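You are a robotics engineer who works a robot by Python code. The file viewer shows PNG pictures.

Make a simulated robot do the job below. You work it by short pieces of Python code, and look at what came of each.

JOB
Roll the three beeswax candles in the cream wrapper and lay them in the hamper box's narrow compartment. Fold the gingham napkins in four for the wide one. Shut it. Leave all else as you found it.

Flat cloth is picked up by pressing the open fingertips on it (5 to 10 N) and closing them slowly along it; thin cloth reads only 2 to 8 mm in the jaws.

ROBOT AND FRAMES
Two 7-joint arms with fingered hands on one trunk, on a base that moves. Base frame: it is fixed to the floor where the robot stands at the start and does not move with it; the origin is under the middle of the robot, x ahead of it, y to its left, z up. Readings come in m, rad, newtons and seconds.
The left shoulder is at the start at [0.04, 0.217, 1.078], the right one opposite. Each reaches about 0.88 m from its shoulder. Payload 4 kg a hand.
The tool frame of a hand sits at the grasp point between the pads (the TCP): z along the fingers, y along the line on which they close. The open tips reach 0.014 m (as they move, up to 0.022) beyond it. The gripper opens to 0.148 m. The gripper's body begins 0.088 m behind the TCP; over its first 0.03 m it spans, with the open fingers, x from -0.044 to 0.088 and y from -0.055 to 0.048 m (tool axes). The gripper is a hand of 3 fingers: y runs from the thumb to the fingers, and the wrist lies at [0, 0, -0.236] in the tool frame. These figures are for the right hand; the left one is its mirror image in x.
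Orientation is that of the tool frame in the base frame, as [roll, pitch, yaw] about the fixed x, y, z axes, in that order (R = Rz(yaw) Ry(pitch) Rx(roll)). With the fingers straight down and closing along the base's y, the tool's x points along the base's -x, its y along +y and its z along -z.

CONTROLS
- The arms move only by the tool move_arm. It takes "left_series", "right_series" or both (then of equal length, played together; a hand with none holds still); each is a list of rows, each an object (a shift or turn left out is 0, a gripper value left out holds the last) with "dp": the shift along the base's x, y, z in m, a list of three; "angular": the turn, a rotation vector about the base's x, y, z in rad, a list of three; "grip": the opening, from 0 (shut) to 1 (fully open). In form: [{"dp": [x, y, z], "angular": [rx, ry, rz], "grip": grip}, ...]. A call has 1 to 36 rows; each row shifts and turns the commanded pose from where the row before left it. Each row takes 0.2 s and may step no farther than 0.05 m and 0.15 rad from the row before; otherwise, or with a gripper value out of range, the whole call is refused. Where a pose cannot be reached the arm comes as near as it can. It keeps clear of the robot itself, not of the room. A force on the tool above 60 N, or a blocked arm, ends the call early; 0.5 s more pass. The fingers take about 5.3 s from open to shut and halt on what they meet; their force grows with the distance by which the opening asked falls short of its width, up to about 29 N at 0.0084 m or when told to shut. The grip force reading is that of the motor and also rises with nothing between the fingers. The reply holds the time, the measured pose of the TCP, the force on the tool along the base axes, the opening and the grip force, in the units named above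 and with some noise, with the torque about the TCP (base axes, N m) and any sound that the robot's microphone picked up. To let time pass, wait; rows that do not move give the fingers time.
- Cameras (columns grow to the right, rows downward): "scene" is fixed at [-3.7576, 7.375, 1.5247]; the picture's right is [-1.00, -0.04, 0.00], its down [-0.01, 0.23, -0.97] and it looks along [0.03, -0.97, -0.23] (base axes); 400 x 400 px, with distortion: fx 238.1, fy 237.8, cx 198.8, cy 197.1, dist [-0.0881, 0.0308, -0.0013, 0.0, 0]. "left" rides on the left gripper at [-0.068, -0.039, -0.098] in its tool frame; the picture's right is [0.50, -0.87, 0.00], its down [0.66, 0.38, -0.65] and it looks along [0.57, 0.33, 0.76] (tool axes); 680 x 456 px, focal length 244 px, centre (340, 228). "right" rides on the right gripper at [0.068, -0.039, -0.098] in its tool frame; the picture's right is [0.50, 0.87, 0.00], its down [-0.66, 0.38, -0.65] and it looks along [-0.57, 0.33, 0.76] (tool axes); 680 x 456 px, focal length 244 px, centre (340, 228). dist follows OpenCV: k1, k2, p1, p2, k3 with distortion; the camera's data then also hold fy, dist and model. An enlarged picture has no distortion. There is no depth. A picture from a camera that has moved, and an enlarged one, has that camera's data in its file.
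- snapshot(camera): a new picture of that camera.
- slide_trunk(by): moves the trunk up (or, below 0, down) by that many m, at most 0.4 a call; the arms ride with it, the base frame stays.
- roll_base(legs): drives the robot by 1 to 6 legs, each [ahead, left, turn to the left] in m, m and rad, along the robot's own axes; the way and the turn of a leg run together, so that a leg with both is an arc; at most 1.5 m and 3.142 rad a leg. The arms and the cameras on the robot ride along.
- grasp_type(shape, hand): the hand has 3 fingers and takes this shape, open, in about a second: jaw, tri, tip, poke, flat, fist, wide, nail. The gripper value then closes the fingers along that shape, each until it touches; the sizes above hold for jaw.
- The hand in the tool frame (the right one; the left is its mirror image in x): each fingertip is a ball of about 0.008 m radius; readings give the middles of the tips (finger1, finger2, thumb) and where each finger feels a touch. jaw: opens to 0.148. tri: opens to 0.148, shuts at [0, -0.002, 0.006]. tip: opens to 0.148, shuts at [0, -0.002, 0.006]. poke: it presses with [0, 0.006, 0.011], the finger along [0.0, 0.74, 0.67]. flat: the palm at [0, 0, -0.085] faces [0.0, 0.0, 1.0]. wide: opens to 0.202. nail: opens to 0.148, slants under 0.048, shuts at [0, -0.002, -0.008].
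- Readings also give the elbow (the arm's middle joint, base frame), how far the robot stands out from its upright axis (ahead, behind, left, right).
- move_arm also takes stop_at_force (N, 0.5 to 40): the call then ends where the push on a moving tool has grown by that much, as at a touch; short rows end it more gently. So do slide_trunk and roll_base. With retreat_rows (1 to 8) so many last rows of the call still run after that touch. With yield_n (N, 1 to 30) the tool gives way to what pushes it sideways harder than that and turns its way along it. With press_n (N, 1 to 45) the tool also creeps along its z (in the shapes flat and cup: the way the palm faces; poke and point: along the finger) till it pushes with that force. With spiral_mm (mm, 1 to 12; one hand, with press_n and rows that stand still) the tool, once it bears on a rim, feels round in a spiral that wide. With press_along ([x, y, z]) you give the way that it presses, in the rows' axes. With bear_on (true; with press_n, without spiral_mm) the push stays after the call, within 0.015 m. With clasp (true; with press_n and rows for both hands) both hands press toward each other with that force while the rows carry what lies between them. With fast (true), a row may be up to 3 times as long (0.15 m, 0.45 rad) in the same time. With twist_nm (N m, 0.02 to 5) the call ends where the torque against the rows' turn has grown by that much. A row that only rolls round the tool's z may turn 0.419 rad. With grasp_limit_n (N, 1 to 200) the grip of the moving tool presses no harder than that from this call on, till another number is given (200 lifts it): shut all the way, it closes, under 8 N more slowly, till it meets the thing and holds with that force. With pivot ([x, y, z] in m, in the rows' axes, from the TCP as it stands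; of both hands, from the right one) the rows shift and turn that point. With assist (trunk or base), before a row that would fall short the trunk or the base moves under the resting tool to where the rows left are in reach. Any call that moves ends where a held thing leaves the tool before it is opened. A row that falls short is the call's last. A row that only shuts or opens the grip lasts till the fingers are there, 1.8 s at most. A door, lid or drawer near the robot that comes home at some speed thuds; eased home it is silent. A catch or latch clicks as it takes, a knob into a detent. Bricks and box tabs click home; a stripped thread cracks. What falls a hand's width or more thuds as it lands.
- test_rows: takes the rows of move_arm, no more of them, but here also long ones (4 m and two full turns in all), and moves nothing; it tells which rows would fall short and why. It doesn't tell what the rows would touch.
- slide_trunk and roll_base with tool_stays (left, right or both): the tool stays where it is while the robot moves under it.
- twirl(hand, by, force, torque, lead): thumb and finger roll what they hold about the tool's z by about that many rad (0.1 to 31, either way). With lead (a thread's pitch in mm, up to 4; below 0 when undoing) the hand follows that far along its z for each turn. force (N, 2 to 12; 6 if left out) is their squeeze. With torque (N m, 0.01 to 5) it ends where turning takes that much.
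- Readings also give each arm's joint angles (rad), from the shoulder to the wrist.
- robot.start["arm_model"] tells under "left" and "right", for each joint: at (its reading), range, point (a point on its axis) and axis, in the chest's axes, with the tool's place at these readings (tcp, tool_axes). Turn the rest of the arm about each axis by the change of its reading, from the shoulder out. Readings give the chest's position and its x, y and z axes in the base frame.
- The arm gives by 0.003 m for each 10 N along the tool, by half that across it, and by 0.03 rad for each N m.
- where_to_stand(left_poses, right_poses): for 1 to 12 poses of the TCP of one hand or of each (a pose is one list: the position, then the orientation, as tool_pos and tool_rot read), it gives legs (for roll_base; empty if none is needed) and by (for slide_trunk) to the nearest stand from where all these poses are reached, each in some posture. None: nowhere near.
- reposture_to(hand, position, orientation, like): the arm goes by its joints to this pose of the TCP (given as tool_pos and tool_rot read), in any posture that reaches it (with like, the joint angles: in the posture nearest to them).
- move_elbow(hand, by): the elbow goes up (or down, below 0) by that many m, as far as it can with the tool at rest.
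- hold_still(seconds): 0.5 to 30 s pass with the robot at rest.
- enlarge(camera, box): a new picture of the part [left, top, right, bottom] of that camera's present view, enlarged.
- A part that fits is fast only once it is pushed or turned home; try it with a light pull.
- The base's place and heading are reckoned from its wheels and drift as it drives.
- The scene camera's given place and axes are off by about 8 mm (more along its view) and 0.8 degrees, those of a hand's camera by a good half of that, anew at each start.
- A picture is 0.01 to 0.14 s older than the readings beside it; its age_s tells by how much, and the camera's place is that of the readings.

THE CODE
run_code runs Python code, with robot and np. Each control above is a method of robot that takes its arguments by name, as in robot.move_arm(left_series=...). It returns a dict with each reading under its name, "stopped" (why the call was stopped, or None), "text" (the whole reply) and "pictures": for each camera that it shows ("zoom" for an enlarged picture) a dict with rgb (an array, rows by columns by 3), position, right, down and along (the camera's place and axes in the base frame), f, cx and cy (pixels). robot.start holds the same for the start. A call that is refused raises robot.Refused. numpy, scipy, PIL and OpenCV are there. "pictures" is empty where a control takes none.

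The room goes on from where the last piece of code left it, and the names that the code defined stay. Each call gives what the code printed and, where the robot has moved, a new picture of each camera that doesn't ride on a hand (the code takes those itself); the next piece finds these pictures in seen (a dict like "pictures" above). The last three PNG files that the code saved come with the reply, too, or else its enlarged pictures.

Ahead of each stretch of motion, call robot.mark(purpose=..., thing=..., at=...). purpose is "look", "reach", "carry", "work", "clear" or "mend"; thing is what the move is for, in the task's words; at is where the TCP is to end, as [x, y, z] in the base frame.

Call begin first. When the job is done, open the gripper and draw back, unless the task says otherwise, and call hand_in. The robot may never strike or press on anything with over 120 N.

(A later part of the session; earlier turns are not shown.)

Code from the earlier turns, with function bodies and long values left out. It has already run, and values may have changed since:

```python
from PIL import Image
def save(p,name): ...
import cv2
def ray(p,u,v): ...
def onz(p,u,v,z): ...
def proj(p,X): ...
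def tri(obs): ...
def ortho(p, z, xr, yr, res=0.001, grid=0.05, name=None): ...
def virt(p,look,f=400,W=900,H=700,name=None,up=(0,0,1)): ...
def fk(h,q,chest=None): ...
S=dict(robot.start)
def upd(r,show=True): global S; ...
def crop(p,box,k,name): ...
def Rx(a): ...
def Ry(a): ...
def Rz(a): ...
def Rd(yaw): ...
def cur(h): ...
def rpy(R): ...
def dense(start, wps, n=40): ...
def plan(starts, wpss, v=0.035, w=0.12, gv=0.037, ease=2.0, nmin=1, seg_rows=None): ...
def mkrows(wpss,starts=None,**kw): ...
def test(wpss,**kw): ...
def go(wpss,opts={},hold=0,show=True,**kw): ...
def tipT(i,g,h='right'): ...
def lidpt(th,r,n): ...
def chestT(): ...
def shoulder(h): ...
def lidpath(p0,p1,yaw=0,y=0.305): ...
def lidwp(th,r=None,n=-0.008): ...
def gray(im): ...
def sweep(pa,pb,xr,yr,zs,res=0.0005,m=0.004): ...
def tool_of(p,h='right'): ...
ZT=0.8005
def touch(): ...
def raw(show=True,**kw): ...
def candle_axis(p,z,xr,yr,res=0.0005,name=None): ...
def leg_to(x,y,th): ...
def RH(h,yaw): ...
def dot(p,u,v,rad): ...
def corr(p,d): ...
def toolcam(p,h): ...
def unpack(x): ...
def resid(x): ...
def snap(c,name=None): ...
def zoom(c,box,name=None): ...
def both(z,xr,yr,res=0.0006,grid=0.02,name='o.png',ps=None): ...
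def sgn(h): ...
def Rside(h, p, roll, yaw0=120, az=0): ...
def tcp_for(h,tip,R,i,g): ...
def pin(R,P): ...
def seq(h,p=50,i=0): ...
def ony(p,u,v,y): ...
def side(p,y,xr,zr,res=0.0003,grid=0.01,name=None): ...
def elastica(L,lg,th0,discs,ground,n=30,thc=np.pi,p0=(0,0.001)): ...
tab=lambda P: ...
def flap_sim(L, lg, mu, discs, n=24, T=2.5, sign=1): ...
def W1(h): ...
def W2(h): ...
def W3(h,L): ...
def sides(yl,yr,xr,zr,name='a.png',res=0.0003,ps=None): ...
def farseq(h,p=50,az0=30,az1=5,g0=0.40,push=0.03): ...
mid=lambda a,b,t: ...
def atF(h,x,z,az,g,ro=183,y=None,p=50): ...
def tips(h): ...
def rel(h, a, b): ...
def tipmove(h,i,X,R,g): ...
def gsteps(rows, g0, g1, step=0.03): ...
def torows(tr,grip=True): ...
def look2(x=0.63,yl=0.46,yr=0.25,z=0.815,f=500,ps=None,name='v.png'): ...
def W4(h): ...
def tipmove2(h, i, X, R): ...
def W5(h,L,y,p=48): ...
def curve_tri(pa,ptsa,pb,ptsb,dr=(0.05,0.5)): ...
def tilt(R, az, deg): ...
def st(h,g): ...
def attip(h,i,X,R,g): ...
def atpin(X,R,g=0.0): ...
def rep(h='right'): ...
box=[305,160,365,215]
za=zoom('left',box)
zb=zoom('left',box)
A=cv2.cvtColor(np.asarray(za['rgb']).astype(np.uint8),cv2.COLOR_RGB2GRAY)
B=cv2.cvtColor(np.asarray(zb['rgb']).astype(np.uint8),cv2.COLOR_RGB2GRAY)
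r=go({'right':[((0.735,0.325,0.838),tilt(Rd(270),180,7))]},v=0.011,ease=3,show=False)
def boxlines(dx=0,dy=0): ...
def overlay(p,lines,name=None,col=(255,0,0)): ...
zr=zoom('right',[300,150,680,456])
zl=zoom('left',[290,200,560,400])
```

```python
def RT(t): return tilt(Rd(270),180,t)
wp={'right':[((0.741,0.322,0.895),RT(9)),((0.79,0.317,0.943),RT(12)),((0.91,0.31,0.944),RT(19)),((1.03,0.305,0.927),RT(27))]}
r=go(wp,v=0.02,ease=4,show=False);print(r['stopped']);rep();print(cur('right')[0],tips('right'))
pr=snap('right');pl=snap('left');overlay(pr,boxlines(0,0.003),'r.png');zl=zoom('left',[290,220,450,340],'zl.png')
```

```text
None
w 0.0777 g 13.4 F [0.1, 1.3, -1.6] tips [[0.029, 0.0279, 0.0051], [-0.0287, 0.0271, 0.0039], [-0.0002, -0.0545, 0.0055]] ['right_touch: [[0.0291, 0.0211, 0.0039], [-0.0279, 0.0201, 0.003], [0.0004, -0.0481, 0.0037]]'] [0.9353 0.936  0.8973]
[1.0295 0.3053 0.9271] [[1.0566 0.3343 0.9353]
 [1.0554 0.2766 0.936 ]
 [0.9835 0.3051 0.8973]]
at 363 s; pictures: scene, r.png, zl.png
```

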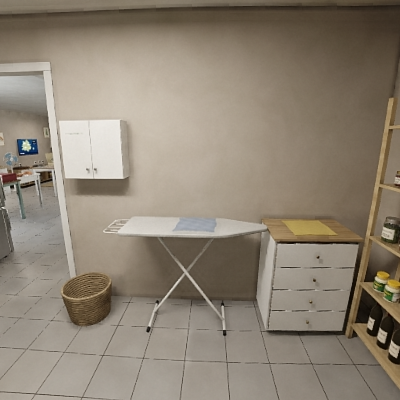

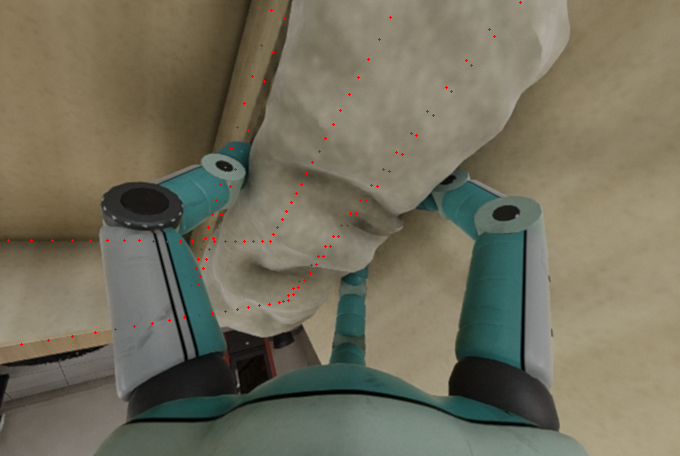

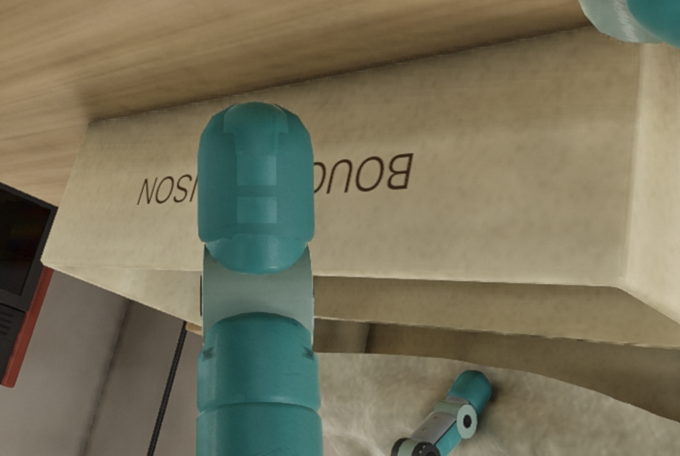

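```python
th=np.array(S['right_fingertips'][2])
def atth(X,t,g=None): 
    R=RT(t); return (np.array(X)-R@th,R) if g is None else (np.array(X)-R@th,R,g)
wp={'right':[atth((1.012,0.305,0.895),42),atth((1.020,0.305,0.878),48),atth((1.012,0.305,0.873),39),atth((1.004,0.305,0.871),30)]}
for w_ in wp['right']: print(np.round(w_[0],4),np.round(w_[0]+w_[1]@np.array(S['right_fingertips'][0]),4))
test(wp)
r=go(wp,v=0.009,w=0.07,ease=2,show=False);print(r['stopped']);rep();print(cur('right')[0],tips('right'))
pr=snap('right','r.png');zl=zoom('left',[290,240,450,350],'zl.png')
```

```text
[1.0488 0.3052 0.9356] [1.073  0.3342 0.9504]
[1.0524 0.3052 0.9222] [1.0748 0.3342 0.9395]
[1.0509 0.3052 0.9116] [1.0758 0.3342 0.9252]
[1.0484 0.3052 0.903 ] [1.0752 0.3342 0.9125]
rows 8 every row is in reach
right fingertips at the last pose, as now bent (base frame): [[1.074, 0.334, 0.912], [1.074, 0.277, 0.913], [1.005, 0.305, 0.871]]
None
w 0.0775 g 11.7 F [-0.4, 1.3, -1.1] tips [[0.0284, 0.028, 0.0046], [-0.0287, 0.0271, 0.0039], [-0.0002, -0.0545, 0.0055]] ['right_touch: [[0.0284, 0.0214, 0.0035], [-0.028, 0.0214, 0.0035], [0.0001, -0.0481, 0.0034]]'] [0.9135 0.9137 0.8715]
[1.0486 0.3056 0.9035] [[1.0752 0.334  0.9135]
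 [1.074  0.2769 0.9137]
 [1.0042 0.3054 0.8715]]
at 365 s; pictures: scene, r.png, zl.png
```

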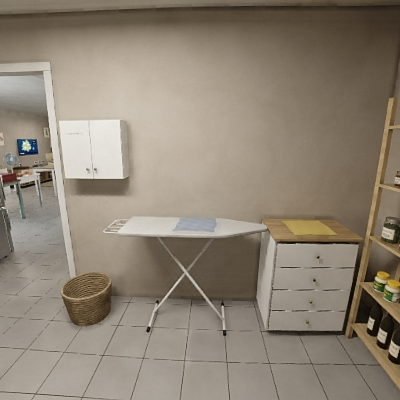

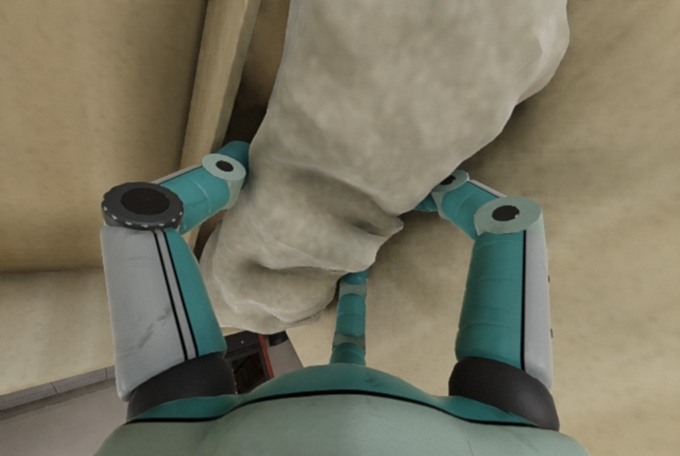

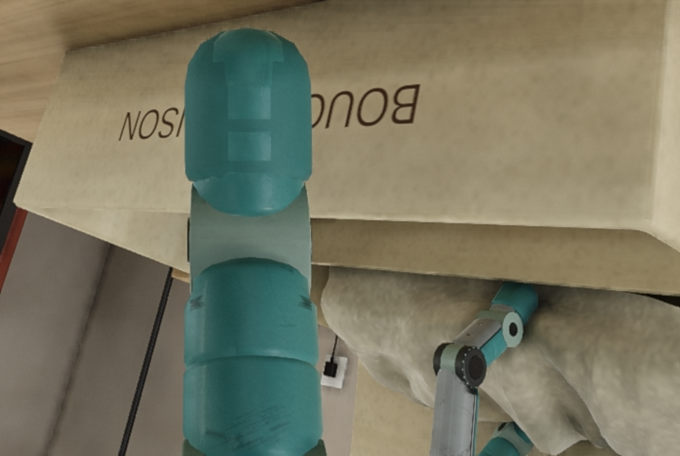

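```python
r=go({'right':[atth((1.001,0.305,0.869),23)]},v=0.004,w=0.04,ease=1,show=False,opts=dict(stop_at_force=4));print(r['stopped']);rep()
robot.mark(purpose='clear',thing='the roll of candles in the narrow compartment',at=[1.04,0.305,0.905])
rows=[{'dp':[0,0,0],'grip':g} for g in (0.54,0.58,0.61)]+[{'dp':[-0.001,0,0.002],'grip':g} for g in (0.645,0.68,0.715,0.75)]+[{'dp':[0,0,0]}]*2
r=raw(right_series=rows);print(r['text'][-400:])
pr=snap('right','r.png');zl=zoom('left',[290,240,450,350],'zl.png')
```

```text
stopped in row 5 (right hand): the force on the tool changed by as much as was asked; the commanded pose now lies on the row's line, as far along as the tool got
w 0.0768 g 11.0 F [0.1, 1.3, -0.8] tips [[0.0272, 0.0283, 0.0045], [-0.0279, 0.0278, 0.0043], [-0.0005, -0.0538, 0.0061]] ['right_touch: [[0.0281, 0.0208, 0.0038], [-0.0278, 0.0214, 0.0034], [-0.0003, -0.0473, 0.0026]]'] [0.9287 0.9252 0.8887]
t=369.4 stopped: None
  left [0.6238 0.544  0.9144] [ 2.7   -0.209 -0.241] F [-0.7 -1.9  0.2] w 0.0526 g 0.1
  right [1.0458 0.3071 0.9042] [ 2.728 -0.005  1.576] F [0.1 1.2 0.2] w 0.111 g 0.1
    ['heard: thud']
222, 0.831, -1.698, 1.251, -2.978]
right_elbow: [0.683, 0.209, 1.149]
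right joints allow a turn about the tool's z of: [5.934, 0.0]
trunk travel left (down, up): [-0.253, 0.253]
robot x, y, heading: [0.1793, 0.4471, 0.602]
stands out: [0.7, 0.28, 0.28, 0.69]
chest position: [0.1826, 0.4486, 1.0828]
chest axes: [[0.8227, 0.5684, -0.005], [-0.5684, 0.8227, 0.0024], [0.0055, 0.0009, 1.0]]
heard: thud
at 369 s; pictures: scene, r.png, zl.png
```

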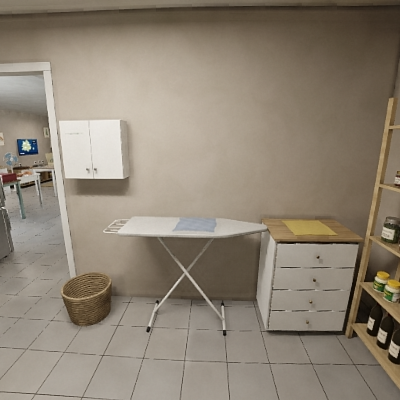

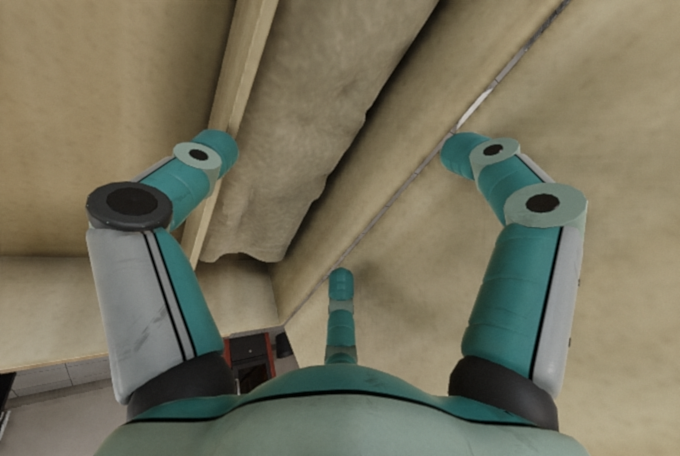

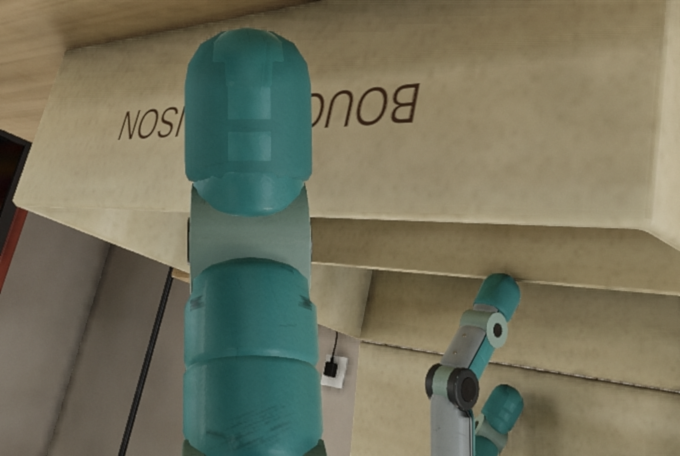

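```python
wp={'right':[((1.025,0.307,0.945),tilt(Rd(260),180,24),0.72),((0.975,0.31,1.0),tilt(Rd(190),180,24),0.5)]}
test(wp)
robot.mark(purpose='clear',thing='the roll of candles in the narrow compartment',at=[0.975,0.31,1.0])
r=go(wp,v=0.025,w=0.135)
pr=snap('right','r.png');ortho(pr,0.83,(0.96,1.11),(0.11,0.50),res=0.0003,grid=0.02,name='o.png');
```

```text
rows 14 every row is in reach
right fingertips at the last pose, as now bent (base frame): [[1.032, 0.288, 1.019], [0.933, 0.27, 0.975], [0.967, 0.374, 0.99]]
rows 13
t=372.6 stopped: None
  left [0.6237 0.5439 0.9144] [ 2.7   -0.209 -0.241] F [-0.4 -2.2 -0.1] w 0.0526 g 0.1
  right [0.9742 0.3095 1.0008] [ 3.068 -0.405  0.187] F [0.3 1.6 0.1] w 0.0749 g 0.0
   err right [-0.0008 -0.0005  0.0008] 0.47 q [ 2.16  1.05 -2.07  1.25 -2.09  1.64 -1.47]
    ["right joints allow a turn about the tool's z of: [4.887, -1.571]"]
at 373 s; pictures: scene, r.png, o.png
```

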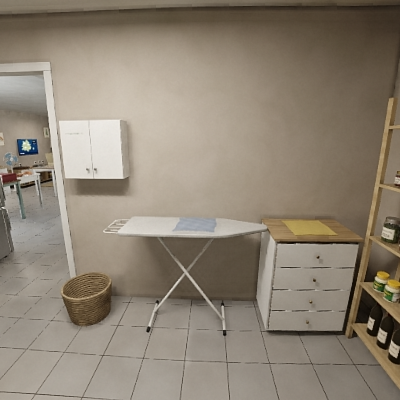

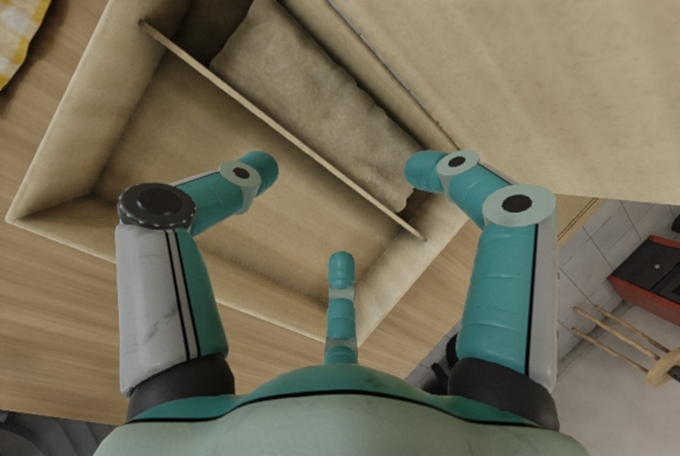

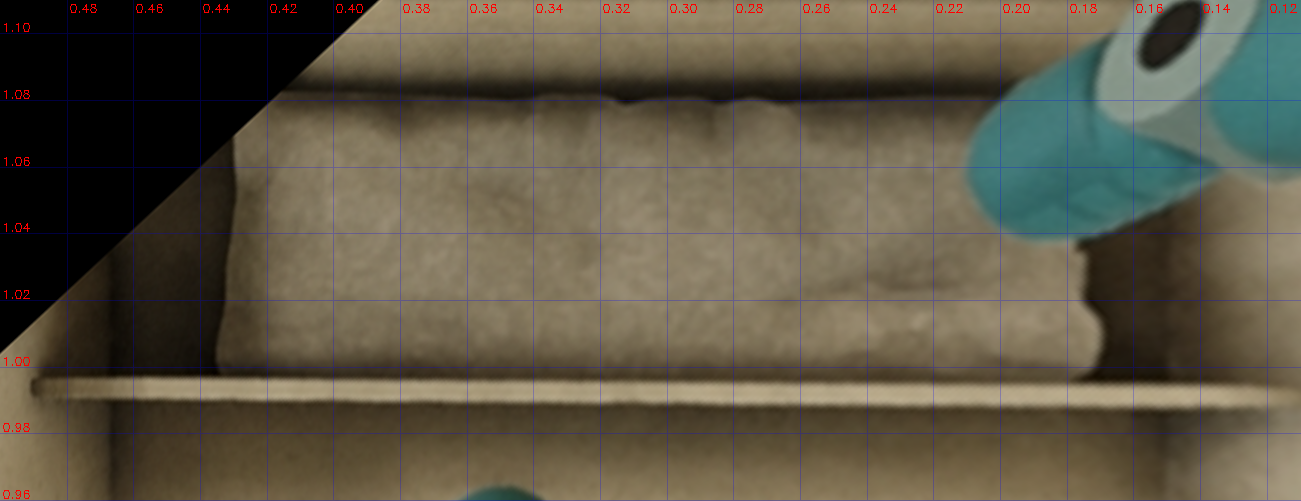

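```python
zr=zoom('right',[190,0,450,230],'zr.png')
im=np.asarray(zr['rgb']).astype(float); Image.fromarray(np.clip(255*(im/200)**0.8,0,255).astype(np.uint8)).save('zr.png')
print(zr['position'])
```

```text
[0.9874 0.3617 1.1177]
at 373 s; pictures: zr.png
```

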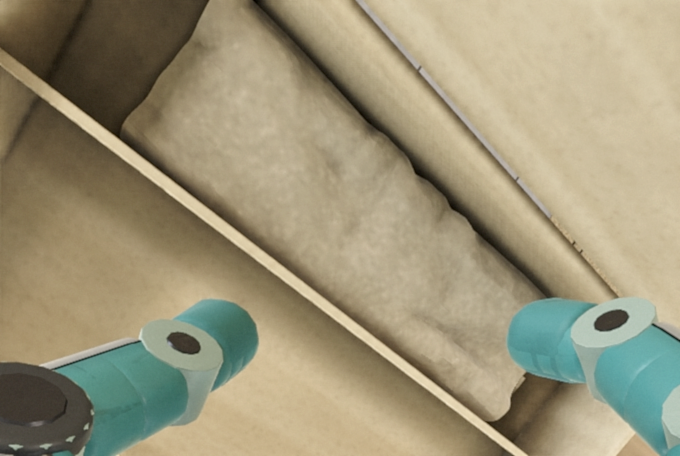

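```python
robot.mark(purpose='reach',thing='the green gingham napkin',at=[0.63,0.58,0.815])
leg=leg_to(0.195,0.70,0.10);print(leg)
r=robot.roll_base(legs=[leg]);upd(r)
print(S['robot x, y, heading'],S['stands out'],shoulder('right'),shoulder('left'),S['right_joint angles'],S['left_joint angles'])
RL0=RH('left',0);RR0=RH('right',0)
wp={'left':[((0.62,0.72,0.96),tilt(RH('left',15),95,15),0.43),((0.60,0.86,0.95),tilt(RH('left',5),110,10),0.45)],
    'right':[((0.74,0.37,1.0),tilt(Rd(90),200,15),0.47),((0.60,0.545,0.95),tilt(Rd(5),250,10),0.45)]}
t=test(wp,w=0.14)
```

```text
[0.10277489946905674, 0.2345372143215813, -0.502]
t=374.9 stopped: None
  left [0.6308 0.5703 0.9144] [ 2.698 -0.209 -0.742] F [-1.1 -1.5  0.6] w 0.0526 g 0.1
  right [0.8256 0.1964 1.0011] [ 3.061 -0.407 -0.312] F [ 0.9  1.2 -0.1] w 0.0749 g 0.0
[0.1923, 0.7002, 0.102] [0.64, 0.28, 0.28, 0.62] [0.2559 0.4855 1.0829] [0.2116 0.9164 1.0841] [2.157, 1.051, -2.073, 1.255, -2.091, 1.639, -1.47] [1.569, 0.033, -1.429, 1.504, -1.787, 1.536, 1.681]
rows 23 every row is in reach
left fingertips at the last pose, as now bent (base frame): [[0.569, 0.845, 0.944], [0.628, 0.84, 0.949], [0.603, 0.893, 0.939]]
right fingertips at the last pose, as now bent (base frame): [[0.559, 0.564, 0.944], [0.637, 0.571, 0.95], [0.604, 0.501, 0.936]]
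at 375 s; pictures: scene
```

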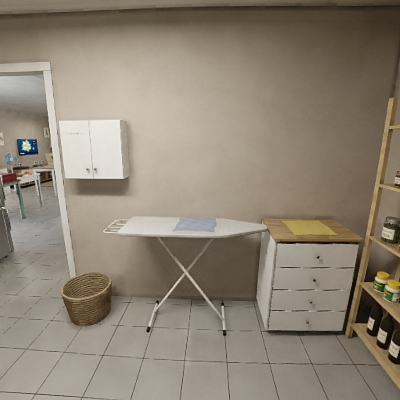

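```python
wp={'left':[((0.63,0.72,0.94),tilt(RH('left',20),90,14),0.42),((0.615,0.85,0.935),tilt(RH('left',0),110,6),0.48)],
    'right':[((0.73,0.39,0.98),tilt(Rd(140),190,14),0.49),((0.63,0.555,0.935),tilt(Rd(120),270,6),0.48)]}
r=go(wp,v=0.04)
pr=snap('right','r.png');pl=snap('left','l.png')
both(0.803,(0.45,0.82),(0.52,0.90),res=0.0006,ps={'left':pl,'right':pr});
```

```text
rows 13
t=378.8 stopped: None
  left [0.6147 0.8495 0.9351] [ 3.042 -0.04   0.003] F [ 0.  -0.6  0.7] w 0.0705 g 0.0
  right [0.6301 0.5537 0.9339] [-3.089  0.087 -1.044] F [-0.1  0.6 -0.3] w 0.0712 g 0.1
   err left [-0.0003 -0.0005  0.0001] 0.26 q [ 1.79  0.6  -1.56  2.01 -1.94  1.83  2.31]
   err right [ 0.0001 -0.0013 -0.0011] 0.21 q [ 1.91  0.83 -1.71  2.09 -1.84  1.75  0.27]
    ["left joints allow a turn about the tool's z of: [5.236, -1.222]", "right joints allow a turn about the tool's z of: [2.793, -3.316]"]
at 379 s; pictures: scene, r.png, l.png, o.png
```

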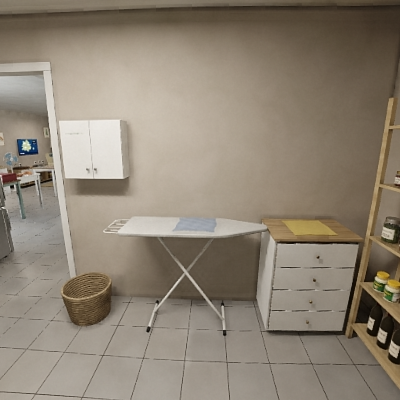

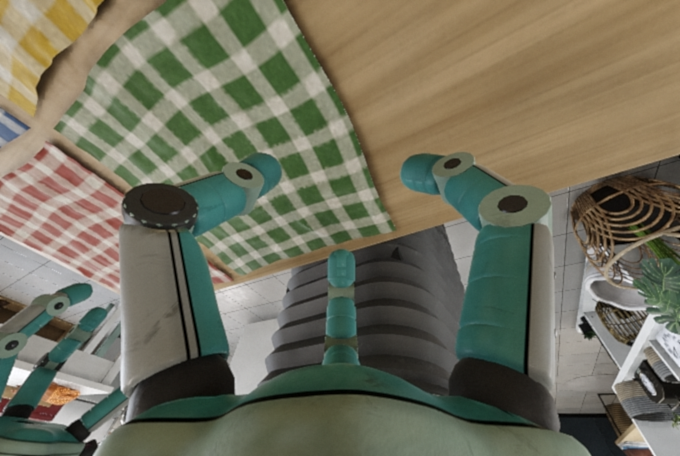

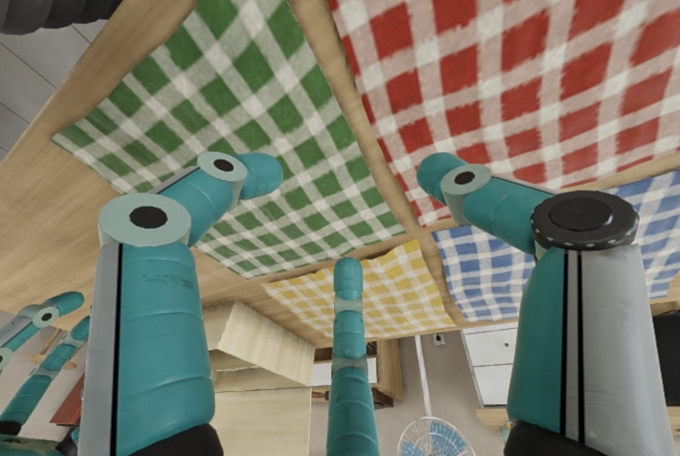

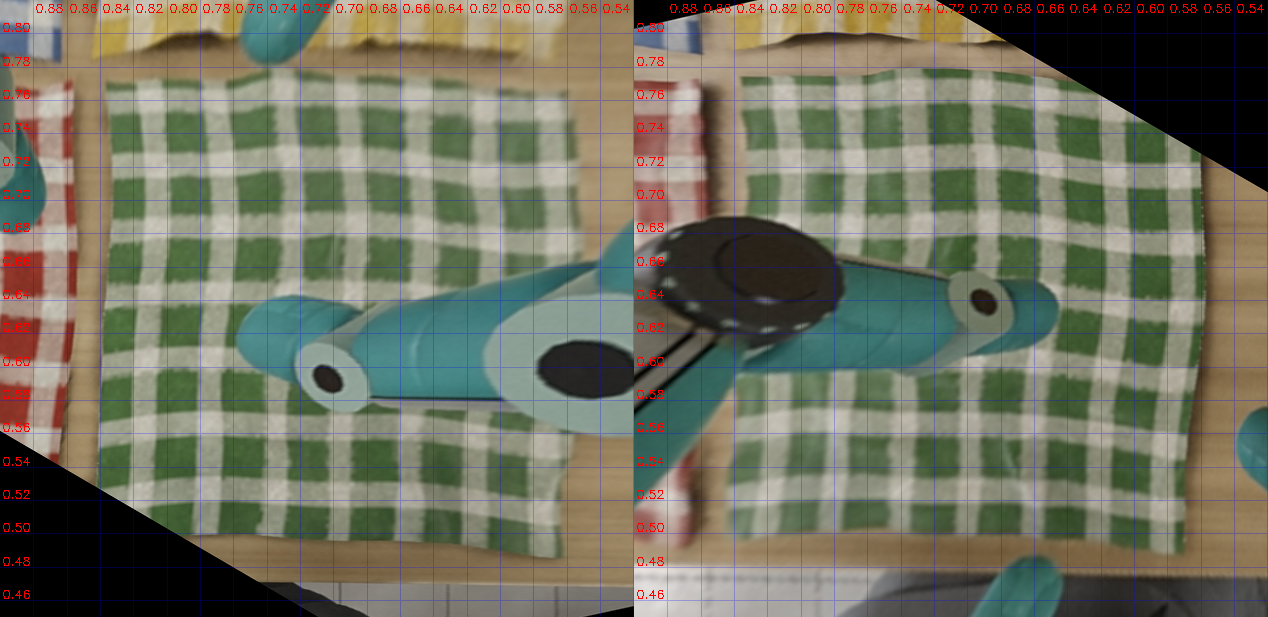

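```python
def midT(h,idx,g): return np.mean([tipT(i,g,h) for i in idx],axis=0)
def atmid(h,idx,X,R,g): return (np.array(X,float)-R@midT(h,idx,g),R,g)
IDX={'left':(0,1),'right':(1,2)}
def closerows(h,idx,R,g0,n=12,g1=0.0):
    gs=np.linspace(g0,g1,n+1);return [{'dp':list(map(float,-(R@(midT(h,idx,gs[k+1])-midT(h,idx,gs[k]))))),'grip':float(gs[k+1])} for k in range(n)]
G0=0.45
RP={'left':tilt(RH('left',0),270,9),'right':tilt(Rd(120),90,3)}
XP={'left':np.array([0.636,0.836-0.023,0.8135]),'right':np.array([0.627,0.556+0.023,0.8135])}
wp={h:[atmid(h,IDX[h],XP[h]+[0,0,0.04],RP[h],G0),atmid(h,IDX[h],XP[h],RP[h],G0)] for h in RP}
for h in RP: print(h,[np.round(wp[h][1][0]+RP[h]@tipT(i,G0,h),3) for i in range(3)])
test(wp)
robot.mark(purpose='reach',thing='the green gingham napkin, at its middle line',at=list(wp['right'][1][0]))
r=go(wp,v=[0.03,0.018],show=False)
z4=[{'dp':[0,0,0]}]*4
r=raw(left_series=z4,right_series=z4,press_n=7)
print(tips('left'),tips('right'))
pr=snap('right','r.png');pl=snap('left','l.png')
```

```text
left [array([0.6  , 0.813, 0.814]), array([0.672, 0.813, 0.814]), array([0.636, 0.874, 0.823])]
right [array([0.627, 0.517, 0.817]), array([0.591, 0.579, 0.814]), array([0.663, 0.579, 0.813])]
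rows 6 every row is in reach
left fingertips at the last pose, as now bent (base frame): [[0.598, 0.812, 0.813], [0.673, 0.813, 0.813], [0.636, 0.877, 0.823]]
right fingertips at the last pose, as now bent (base frame): [[0.627, 0.516, 0.817], [0.589, 0.58, 0.814], [0.665, 0.581, 0.814]]
t=381.7 stopped: None
  left [0.6365 0.8326 0.8184] [-2.986  0.    -0.004] F [1.3 0.4 9.1] w 0.0673 g 0.1
  right [0.6262 0.5591 0.8161] [ 3.117 -0.037 -1.047] F [0.9 1.  6.4] w 0.0652 g 0.0
[[0.6015 0.8139 0.81  ]
 [0.6713 0.8133 0.8102]
 [0.6372 0.8739 0.8185]] [[0.6254 0.5176 0.8122]
 [0.5909 0.5789 0.8094]
 [0.6616 0.5793 0.8093]]
at 382 s; pictures: scene, r.png, l.png
```

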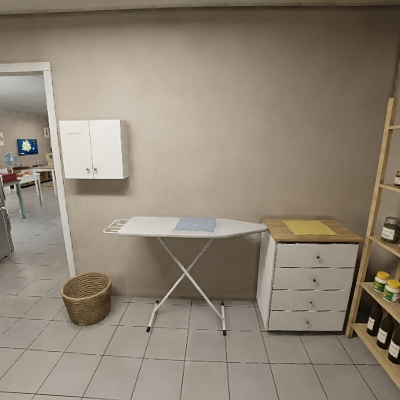

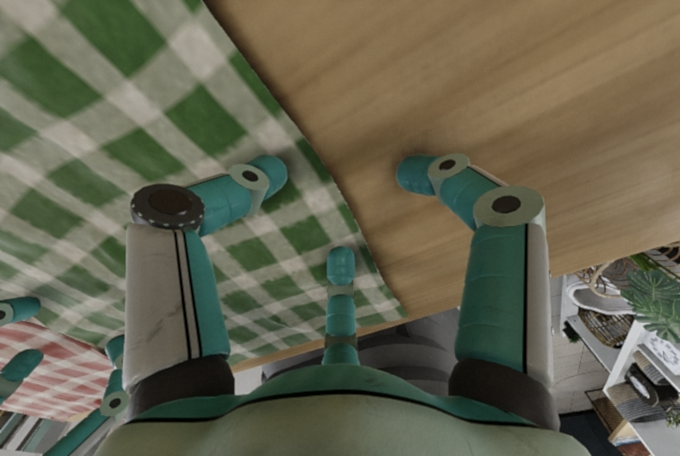

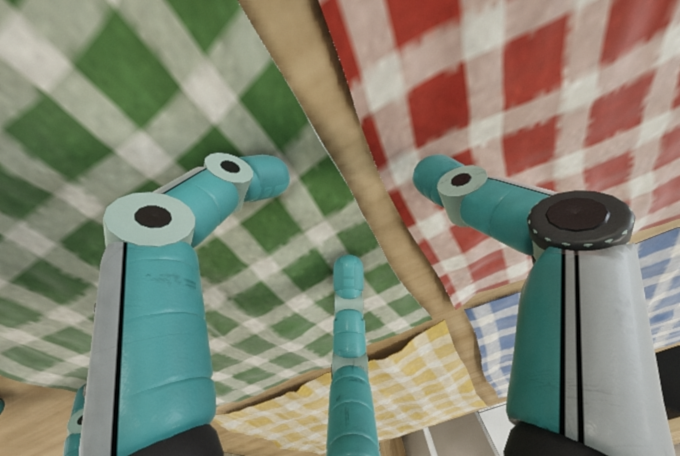

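```python
robot.mark(purpose='work',thing='the green gingham napkin, pinched at its middle line',at=[0.627,0.576,0.816])
r=raw(left_series=closerows('left',IDX['left'],RP['left'],G0)+z4[:2],right_series=closerows('right',IDX['right'],RP['right'],G0)+z4[:2],press_n=7,grasp_limit_n=20)
print(tips('left'),tips('right'))
pr=snap('right','r.png');pl=snap('left','l.png')
```

```text
t=385.1 stopped: None
  left [0.6359 0.8189 0.8106] [-2.981  0.003 -0.002] F [0.1 3.2 8.3] w 0.0131 g 20.0
  right [0.6267 0.5767 0.8172] [ 3.119 -0.04  -1.049] F [ 0.8  1.6 13.8] w 0.0 g 3.5
[[0.6303 0.819  0.8103]
 [0.6411 0.8189 0.8096]
 [0.6358 0.8284 0.8091]] [[0.6274 0.5676 0.8091]
 [0.622  0.578  0.8086]
 [0.6338 0.5806 0.81  ]]
at 385 s; pictures: scene, r.png, l.png
```

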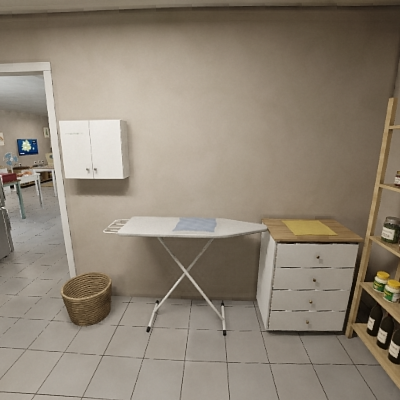

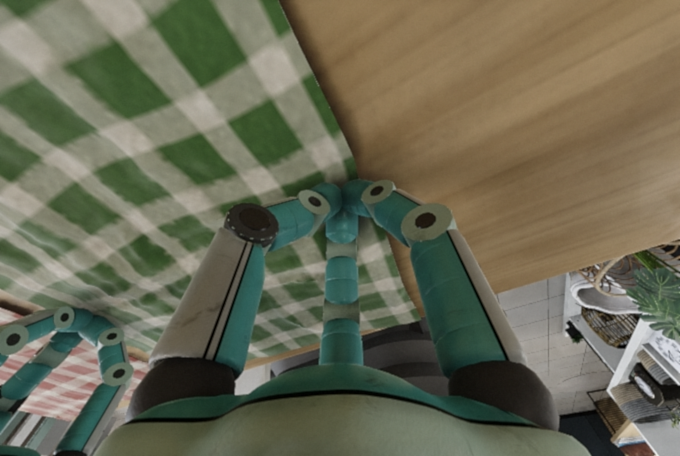

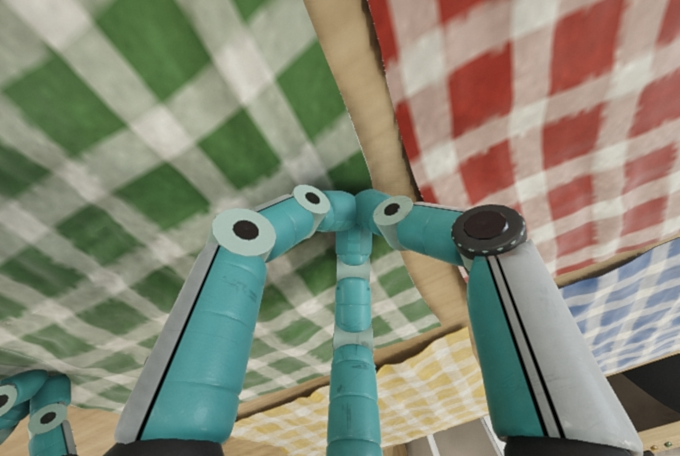

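```python
print(S['left_fingertips'],S['right_fingertips'],[l for l in S['text'].split('\n') if 'touch' in l])
up=[{'dp':[0,0,d]} for d in (0.005,0.007,0.008,0.005)]
r=raw(left_series=up,right_series=up)
print(S['left_fingertips'],S['right_fingertips'])
pr=snap('right','r.png');pl=snap('left','l.png')
```

```text
[[-0.0056, 0.0, 0.0003], [0.0052, 0.0002, 0.001], [-0.0001, -0.0091, 0.003]] [[0.0079, 0.0037, 0.0085], [-0.0038, 0.0032, 0.0085], [-0.0001, -0.0083, 0.007]] []
t=386.2 stopped: stopped in row 4 (left hand): the held thing left the tool; the commanded pose is now the measured one
  left [0.6354 0.8185 0.827 ] [-2.981  0.005 -0.004] F [ 0.6  1.  -0.3] w 0.0034 g 0.1
  right [0.6264 0.5752 0.8323] [ 3.115 -0.04  -1.047] F [0.2 0.5 0.1] w 0.0 g 17.6
    ['stopped in row 4 (left hand): the held thing left the tool; the commanded pose is now the measured one']
[[-0.0076, 0.0044, 0.0062], [0.0075, 0.0039, 0.0068], [-0.0002, -0.0105, 0.0058]] [[0.0075, 0.0025, 0.0071], [-0.0034, 0.0034, 0.0072], [0.0, -0.0064, 0.0073]]
at 386 s; pictures: scene, r.png, l.png
```

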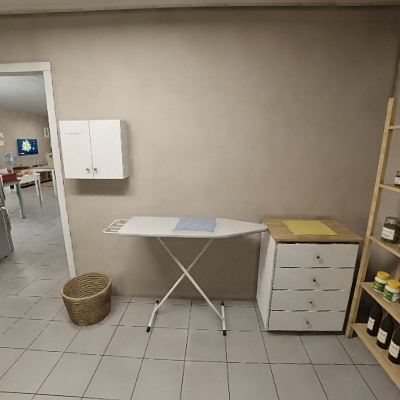

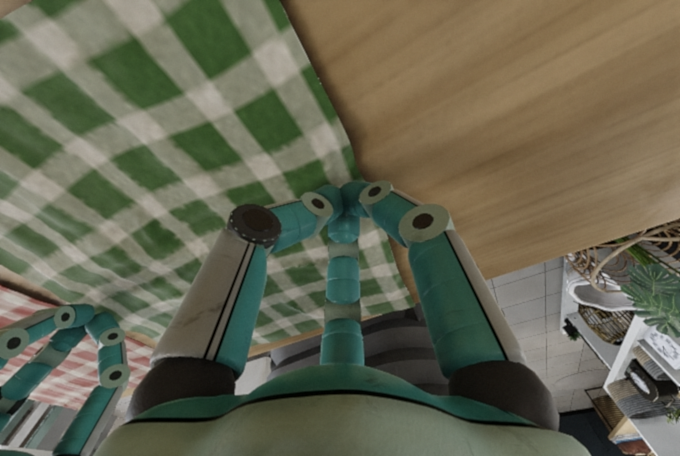

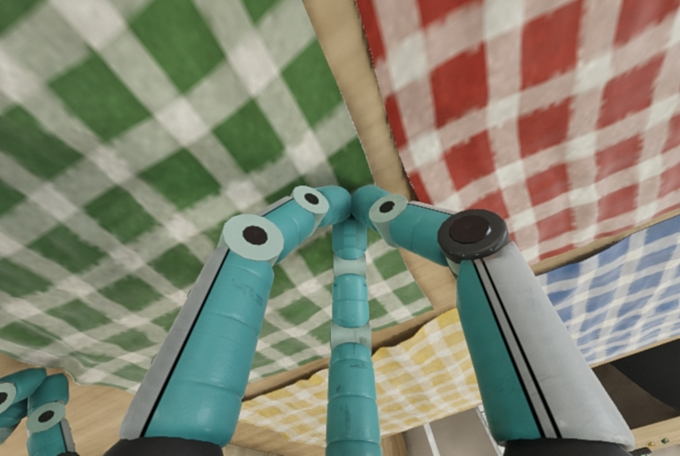

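```python
both(0.803,(0.52,0.74),(0.52,0.90),res=0.0006,ps={'left':pl,'right':pr})
za=zoom('right',[0,260,170,400]);zb=zoom('left',[0,330,150,456])
va=virt(za,tips('left').mean(0),f=1400,W=600,H=400);vb=virt(zb,tips('right').mean(0),f=1400,W=600,H=400)
Image.fromarray(np.hstack([va['rgb'],vb['rgb']])).save('v.png')
```

```text
at 387 s; pictures: o.png, v.png
```

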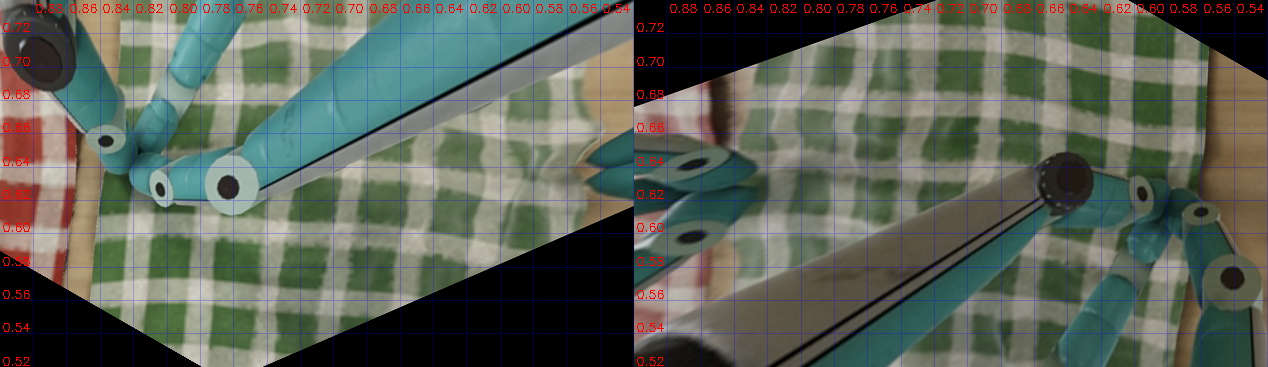

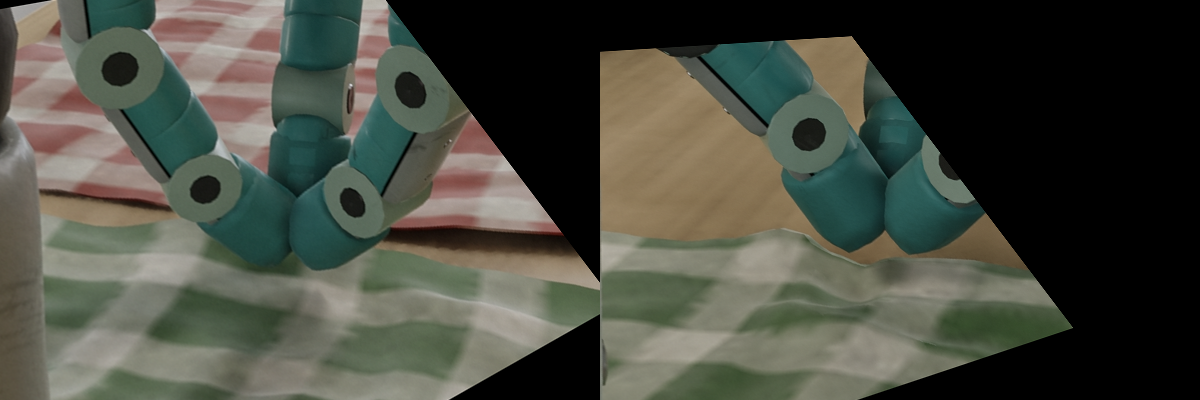

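```python
G0=0.9
RP={'left':tilt(RH('left',0),270,7),'right':tilt(Rd(120),90,5)}
XP={'left':np.array([0.636,0.836-0.028,0.8135]),'right':np.array([0.627,0.556+0.028,0.8135])}
wp={h:[atmid(h,IDX[h],XP[h]+[0,0,0.012],RP[h],G0),atmid(h,IDX[h],XP[h],RP[h],G0)] for h in RP}
robot.mark(purpose='mend',thing='the green gingham napkin, at its middle line',at=list(wp['right'][1][0]))
r=go(wp,v=0.01,gv=0.04,ease=1,show=False,starts={**st('left',0.02),**st('right',0.0)},hold=1)
r=raw(left_series=z4,right_series=z4,press_n=7,show=False);rep('left');rep('right')
r=raw(left_series=closerows('left',IDX['left'],RP['left'],G0,8,0.72),right_series=closerows('right',IDX['right'],RP['right'],G0,8,0.72),press_n=7,show=False);rep('left');rep('right')
pr=snap('right','r.png');pl=snap('left','l.png')
```

```text
w 0.1336 g 0.0 F [-0.3, 0.4, 3.9] tips [[-0.0635, 0.0373, 0.0062], [0.0653, 0.0377, 0.007], [0.0004, -0.0752, 0.0059]] [] [0.8082 0.8076 0.8217]
w 0.1311 g 0.0 F [0.6, 1.1, 3.3] tips [[0.0654, 0.0369, 0.006], [-0.0651, 0.0373, 0.0058], [-0.001, -0.0745, 0.0059]] [] [0.8178 0.8085 0.8082]
w 0.107 g 0.0 F [0.0, -0.7, 7.4] tips [[-0.0519, 0.0306, 0.0059], [0.0522, 0.0298, 0.0054], [-0.0001, -0.0621, 0.006]] ['left_touch: [[-0.0518, 0.0373, 0.0154], [0.0526, 0.0358, 0.0153], -]'] [0.8096 0.8104 0.8197]
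w 0.0557 g 1.5 F [0.3, 1.8, 4.3] tips [[0.0268, 0.0155, 0.0048], [-0.0285, 0.016, 0.0043], [0.0006, -0.0351, 0.0048]] ['left_touch: [[-0.0518, 0.0373, 0.0154], [0.0526, 0.0358, 0.0153], -]'] [0.8135 0.8098 0.8094]
at 403 s; pictures: scene, r.png, l.png
```

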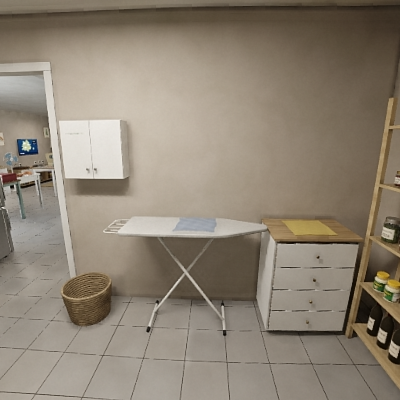

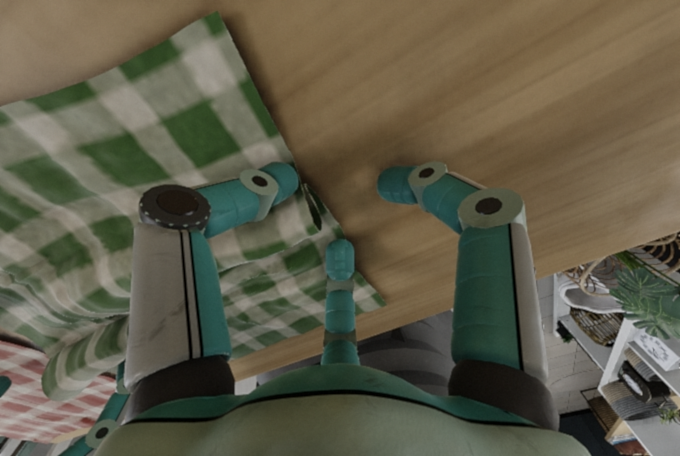

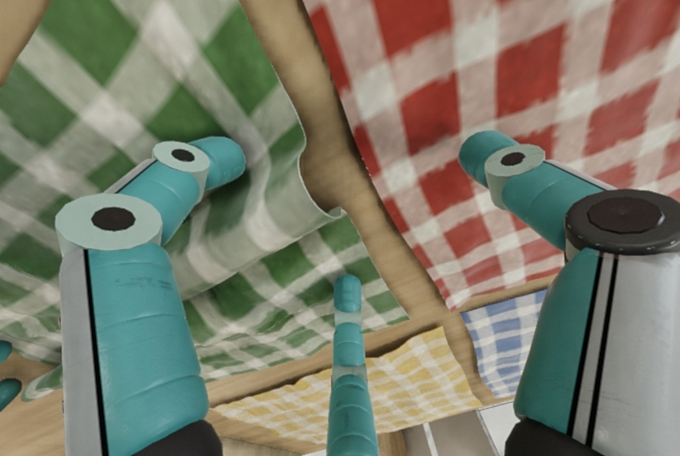

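```python
print(tips('left'),tips('right'),cur('left')[0],cur('right')[0])
zr=zoom('right',[190,110,420,340],'zr.png')
va=virt(pr,(0.63,0.70,0.81),f=330,W=800,H=600);vb=virt(pl,(0.63,0.70,0.81),f=330,W=800,H=600)
Image.fromarray(np.hstack([va['rgb'],vb['rgb']])).save('v.png')
both(0.803,(0.47,0.80),(0.52,0.90),res=0.0006,ps={'left':pl,'right':pr});
```

```text
[[0.5837 0.8086 0.8096]
 [0.6878 0.8088 0.8104]
 [0.6359 0.9005 0.8197]] [[0.626  0.522  0.8135]
 [0.598  0.5696 0.8098]
 [0.6568 0.5698 0.8094]] [0.6357 0.8381 0.8189] [0.6261 0.5533 0.8156]
at 403 s; pictures: zr.png, v.png, o.png
```

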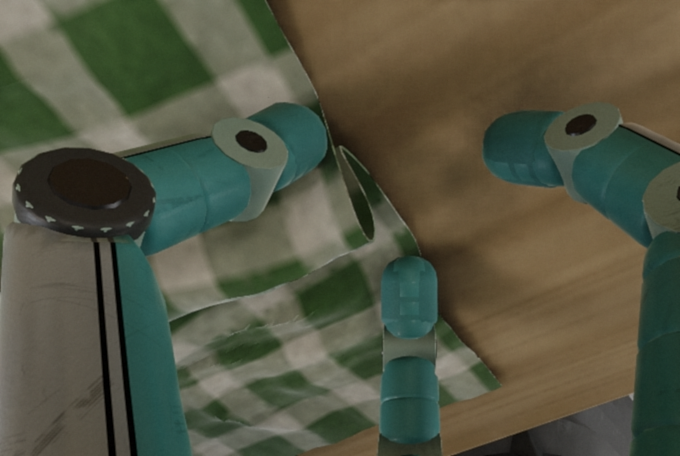

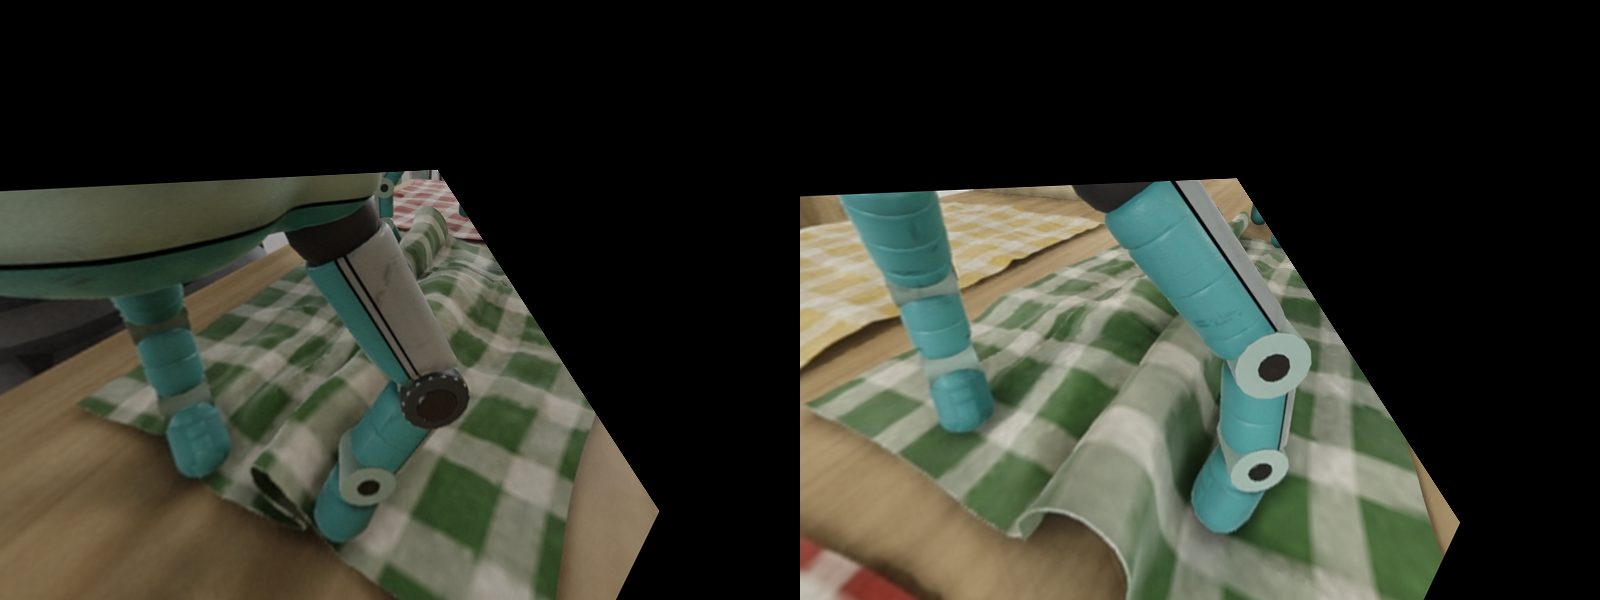

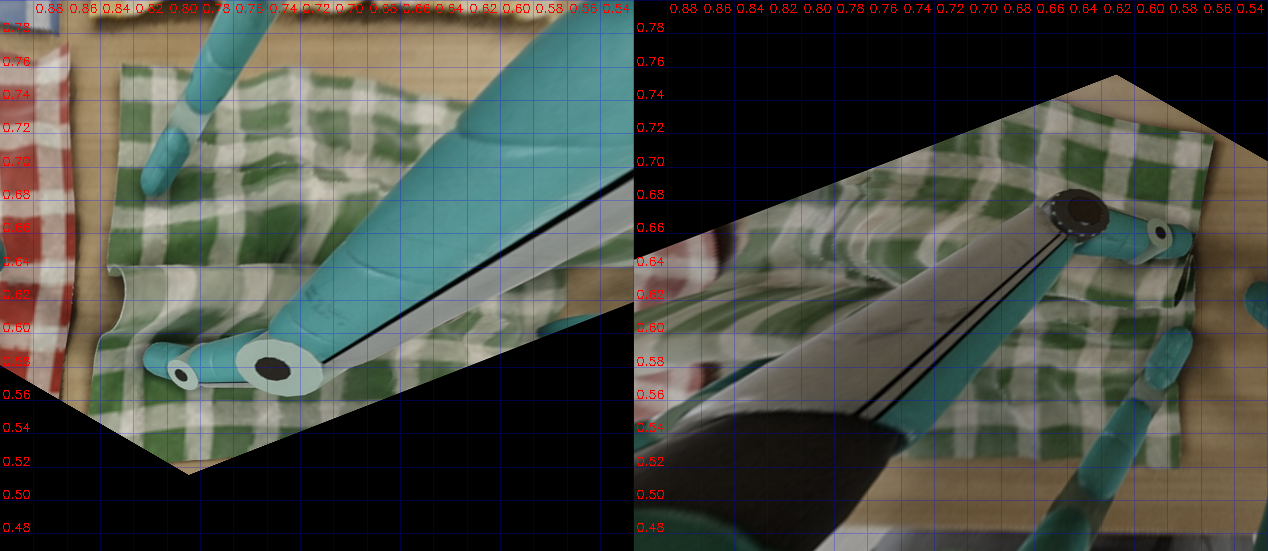

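```python
robot.mark(purpose='work',thing='the green gingham napkin, pinched at its middle line',at=[0.627,0.585,0.816])
rl=closerows('left',IDX['left'],RP['left'],0.72,9,0.40)
rr=[{'dp':[0,0,0.004]},{'dp':[0,0,0.003],'grip':0.40}]+[{'dp':[0,0.005,0]}]*4+[{'dp':[0,0,-0.003]},{'dp':[0,0,-0.003]},{'dp':[0,0,0]}]
r=raw(left_series=rl,right_series=rr,show=False);rep('left');rep('right');print(tips('left'),tips('right'))
pr=snap('right','r.png');pl=snap('left','l.png')
```

```text
w 0.0589 g 0.1 F [0.8, 1.9, 8.6] tips [[-0.0308, 0.0185, 0.0052], [0.0327, 0.0178, 0.0053], [0.0002, -0.0372, 0.0057]] ['left_touch: [[-0.0285, 0.0214, 0.0154], [0.0293, 0.0217, 0.0151], -]'] [0.8098 0.8099 0.8159]
w 0.0602 g 0.1 F [-0.2, 1.4, 4.8] tips [[0.0316, 0.0193, 0.0063], [-0.0326, 0.0194, 0.0046], [0.0001, -0.0379, 0.0056]] ['left_touch: [[-0.0285, 0.0214, 0.0154], [0.0293, 0.0217, 0.0151], -]'] [0.8134 0.8103 0.8094]
[[0.6047 0.8102 0.8098]
 [0.6682 0.8106 0.8099]
 [0.636  0.8654 0.8159]] [[0.6255 0.5361 0.8134]
 [0.5934 0.5916 0.8103]
 [0.6594 0.5918 0.8094]]
at 406 s; pictures: scene, r.png, l.png
```

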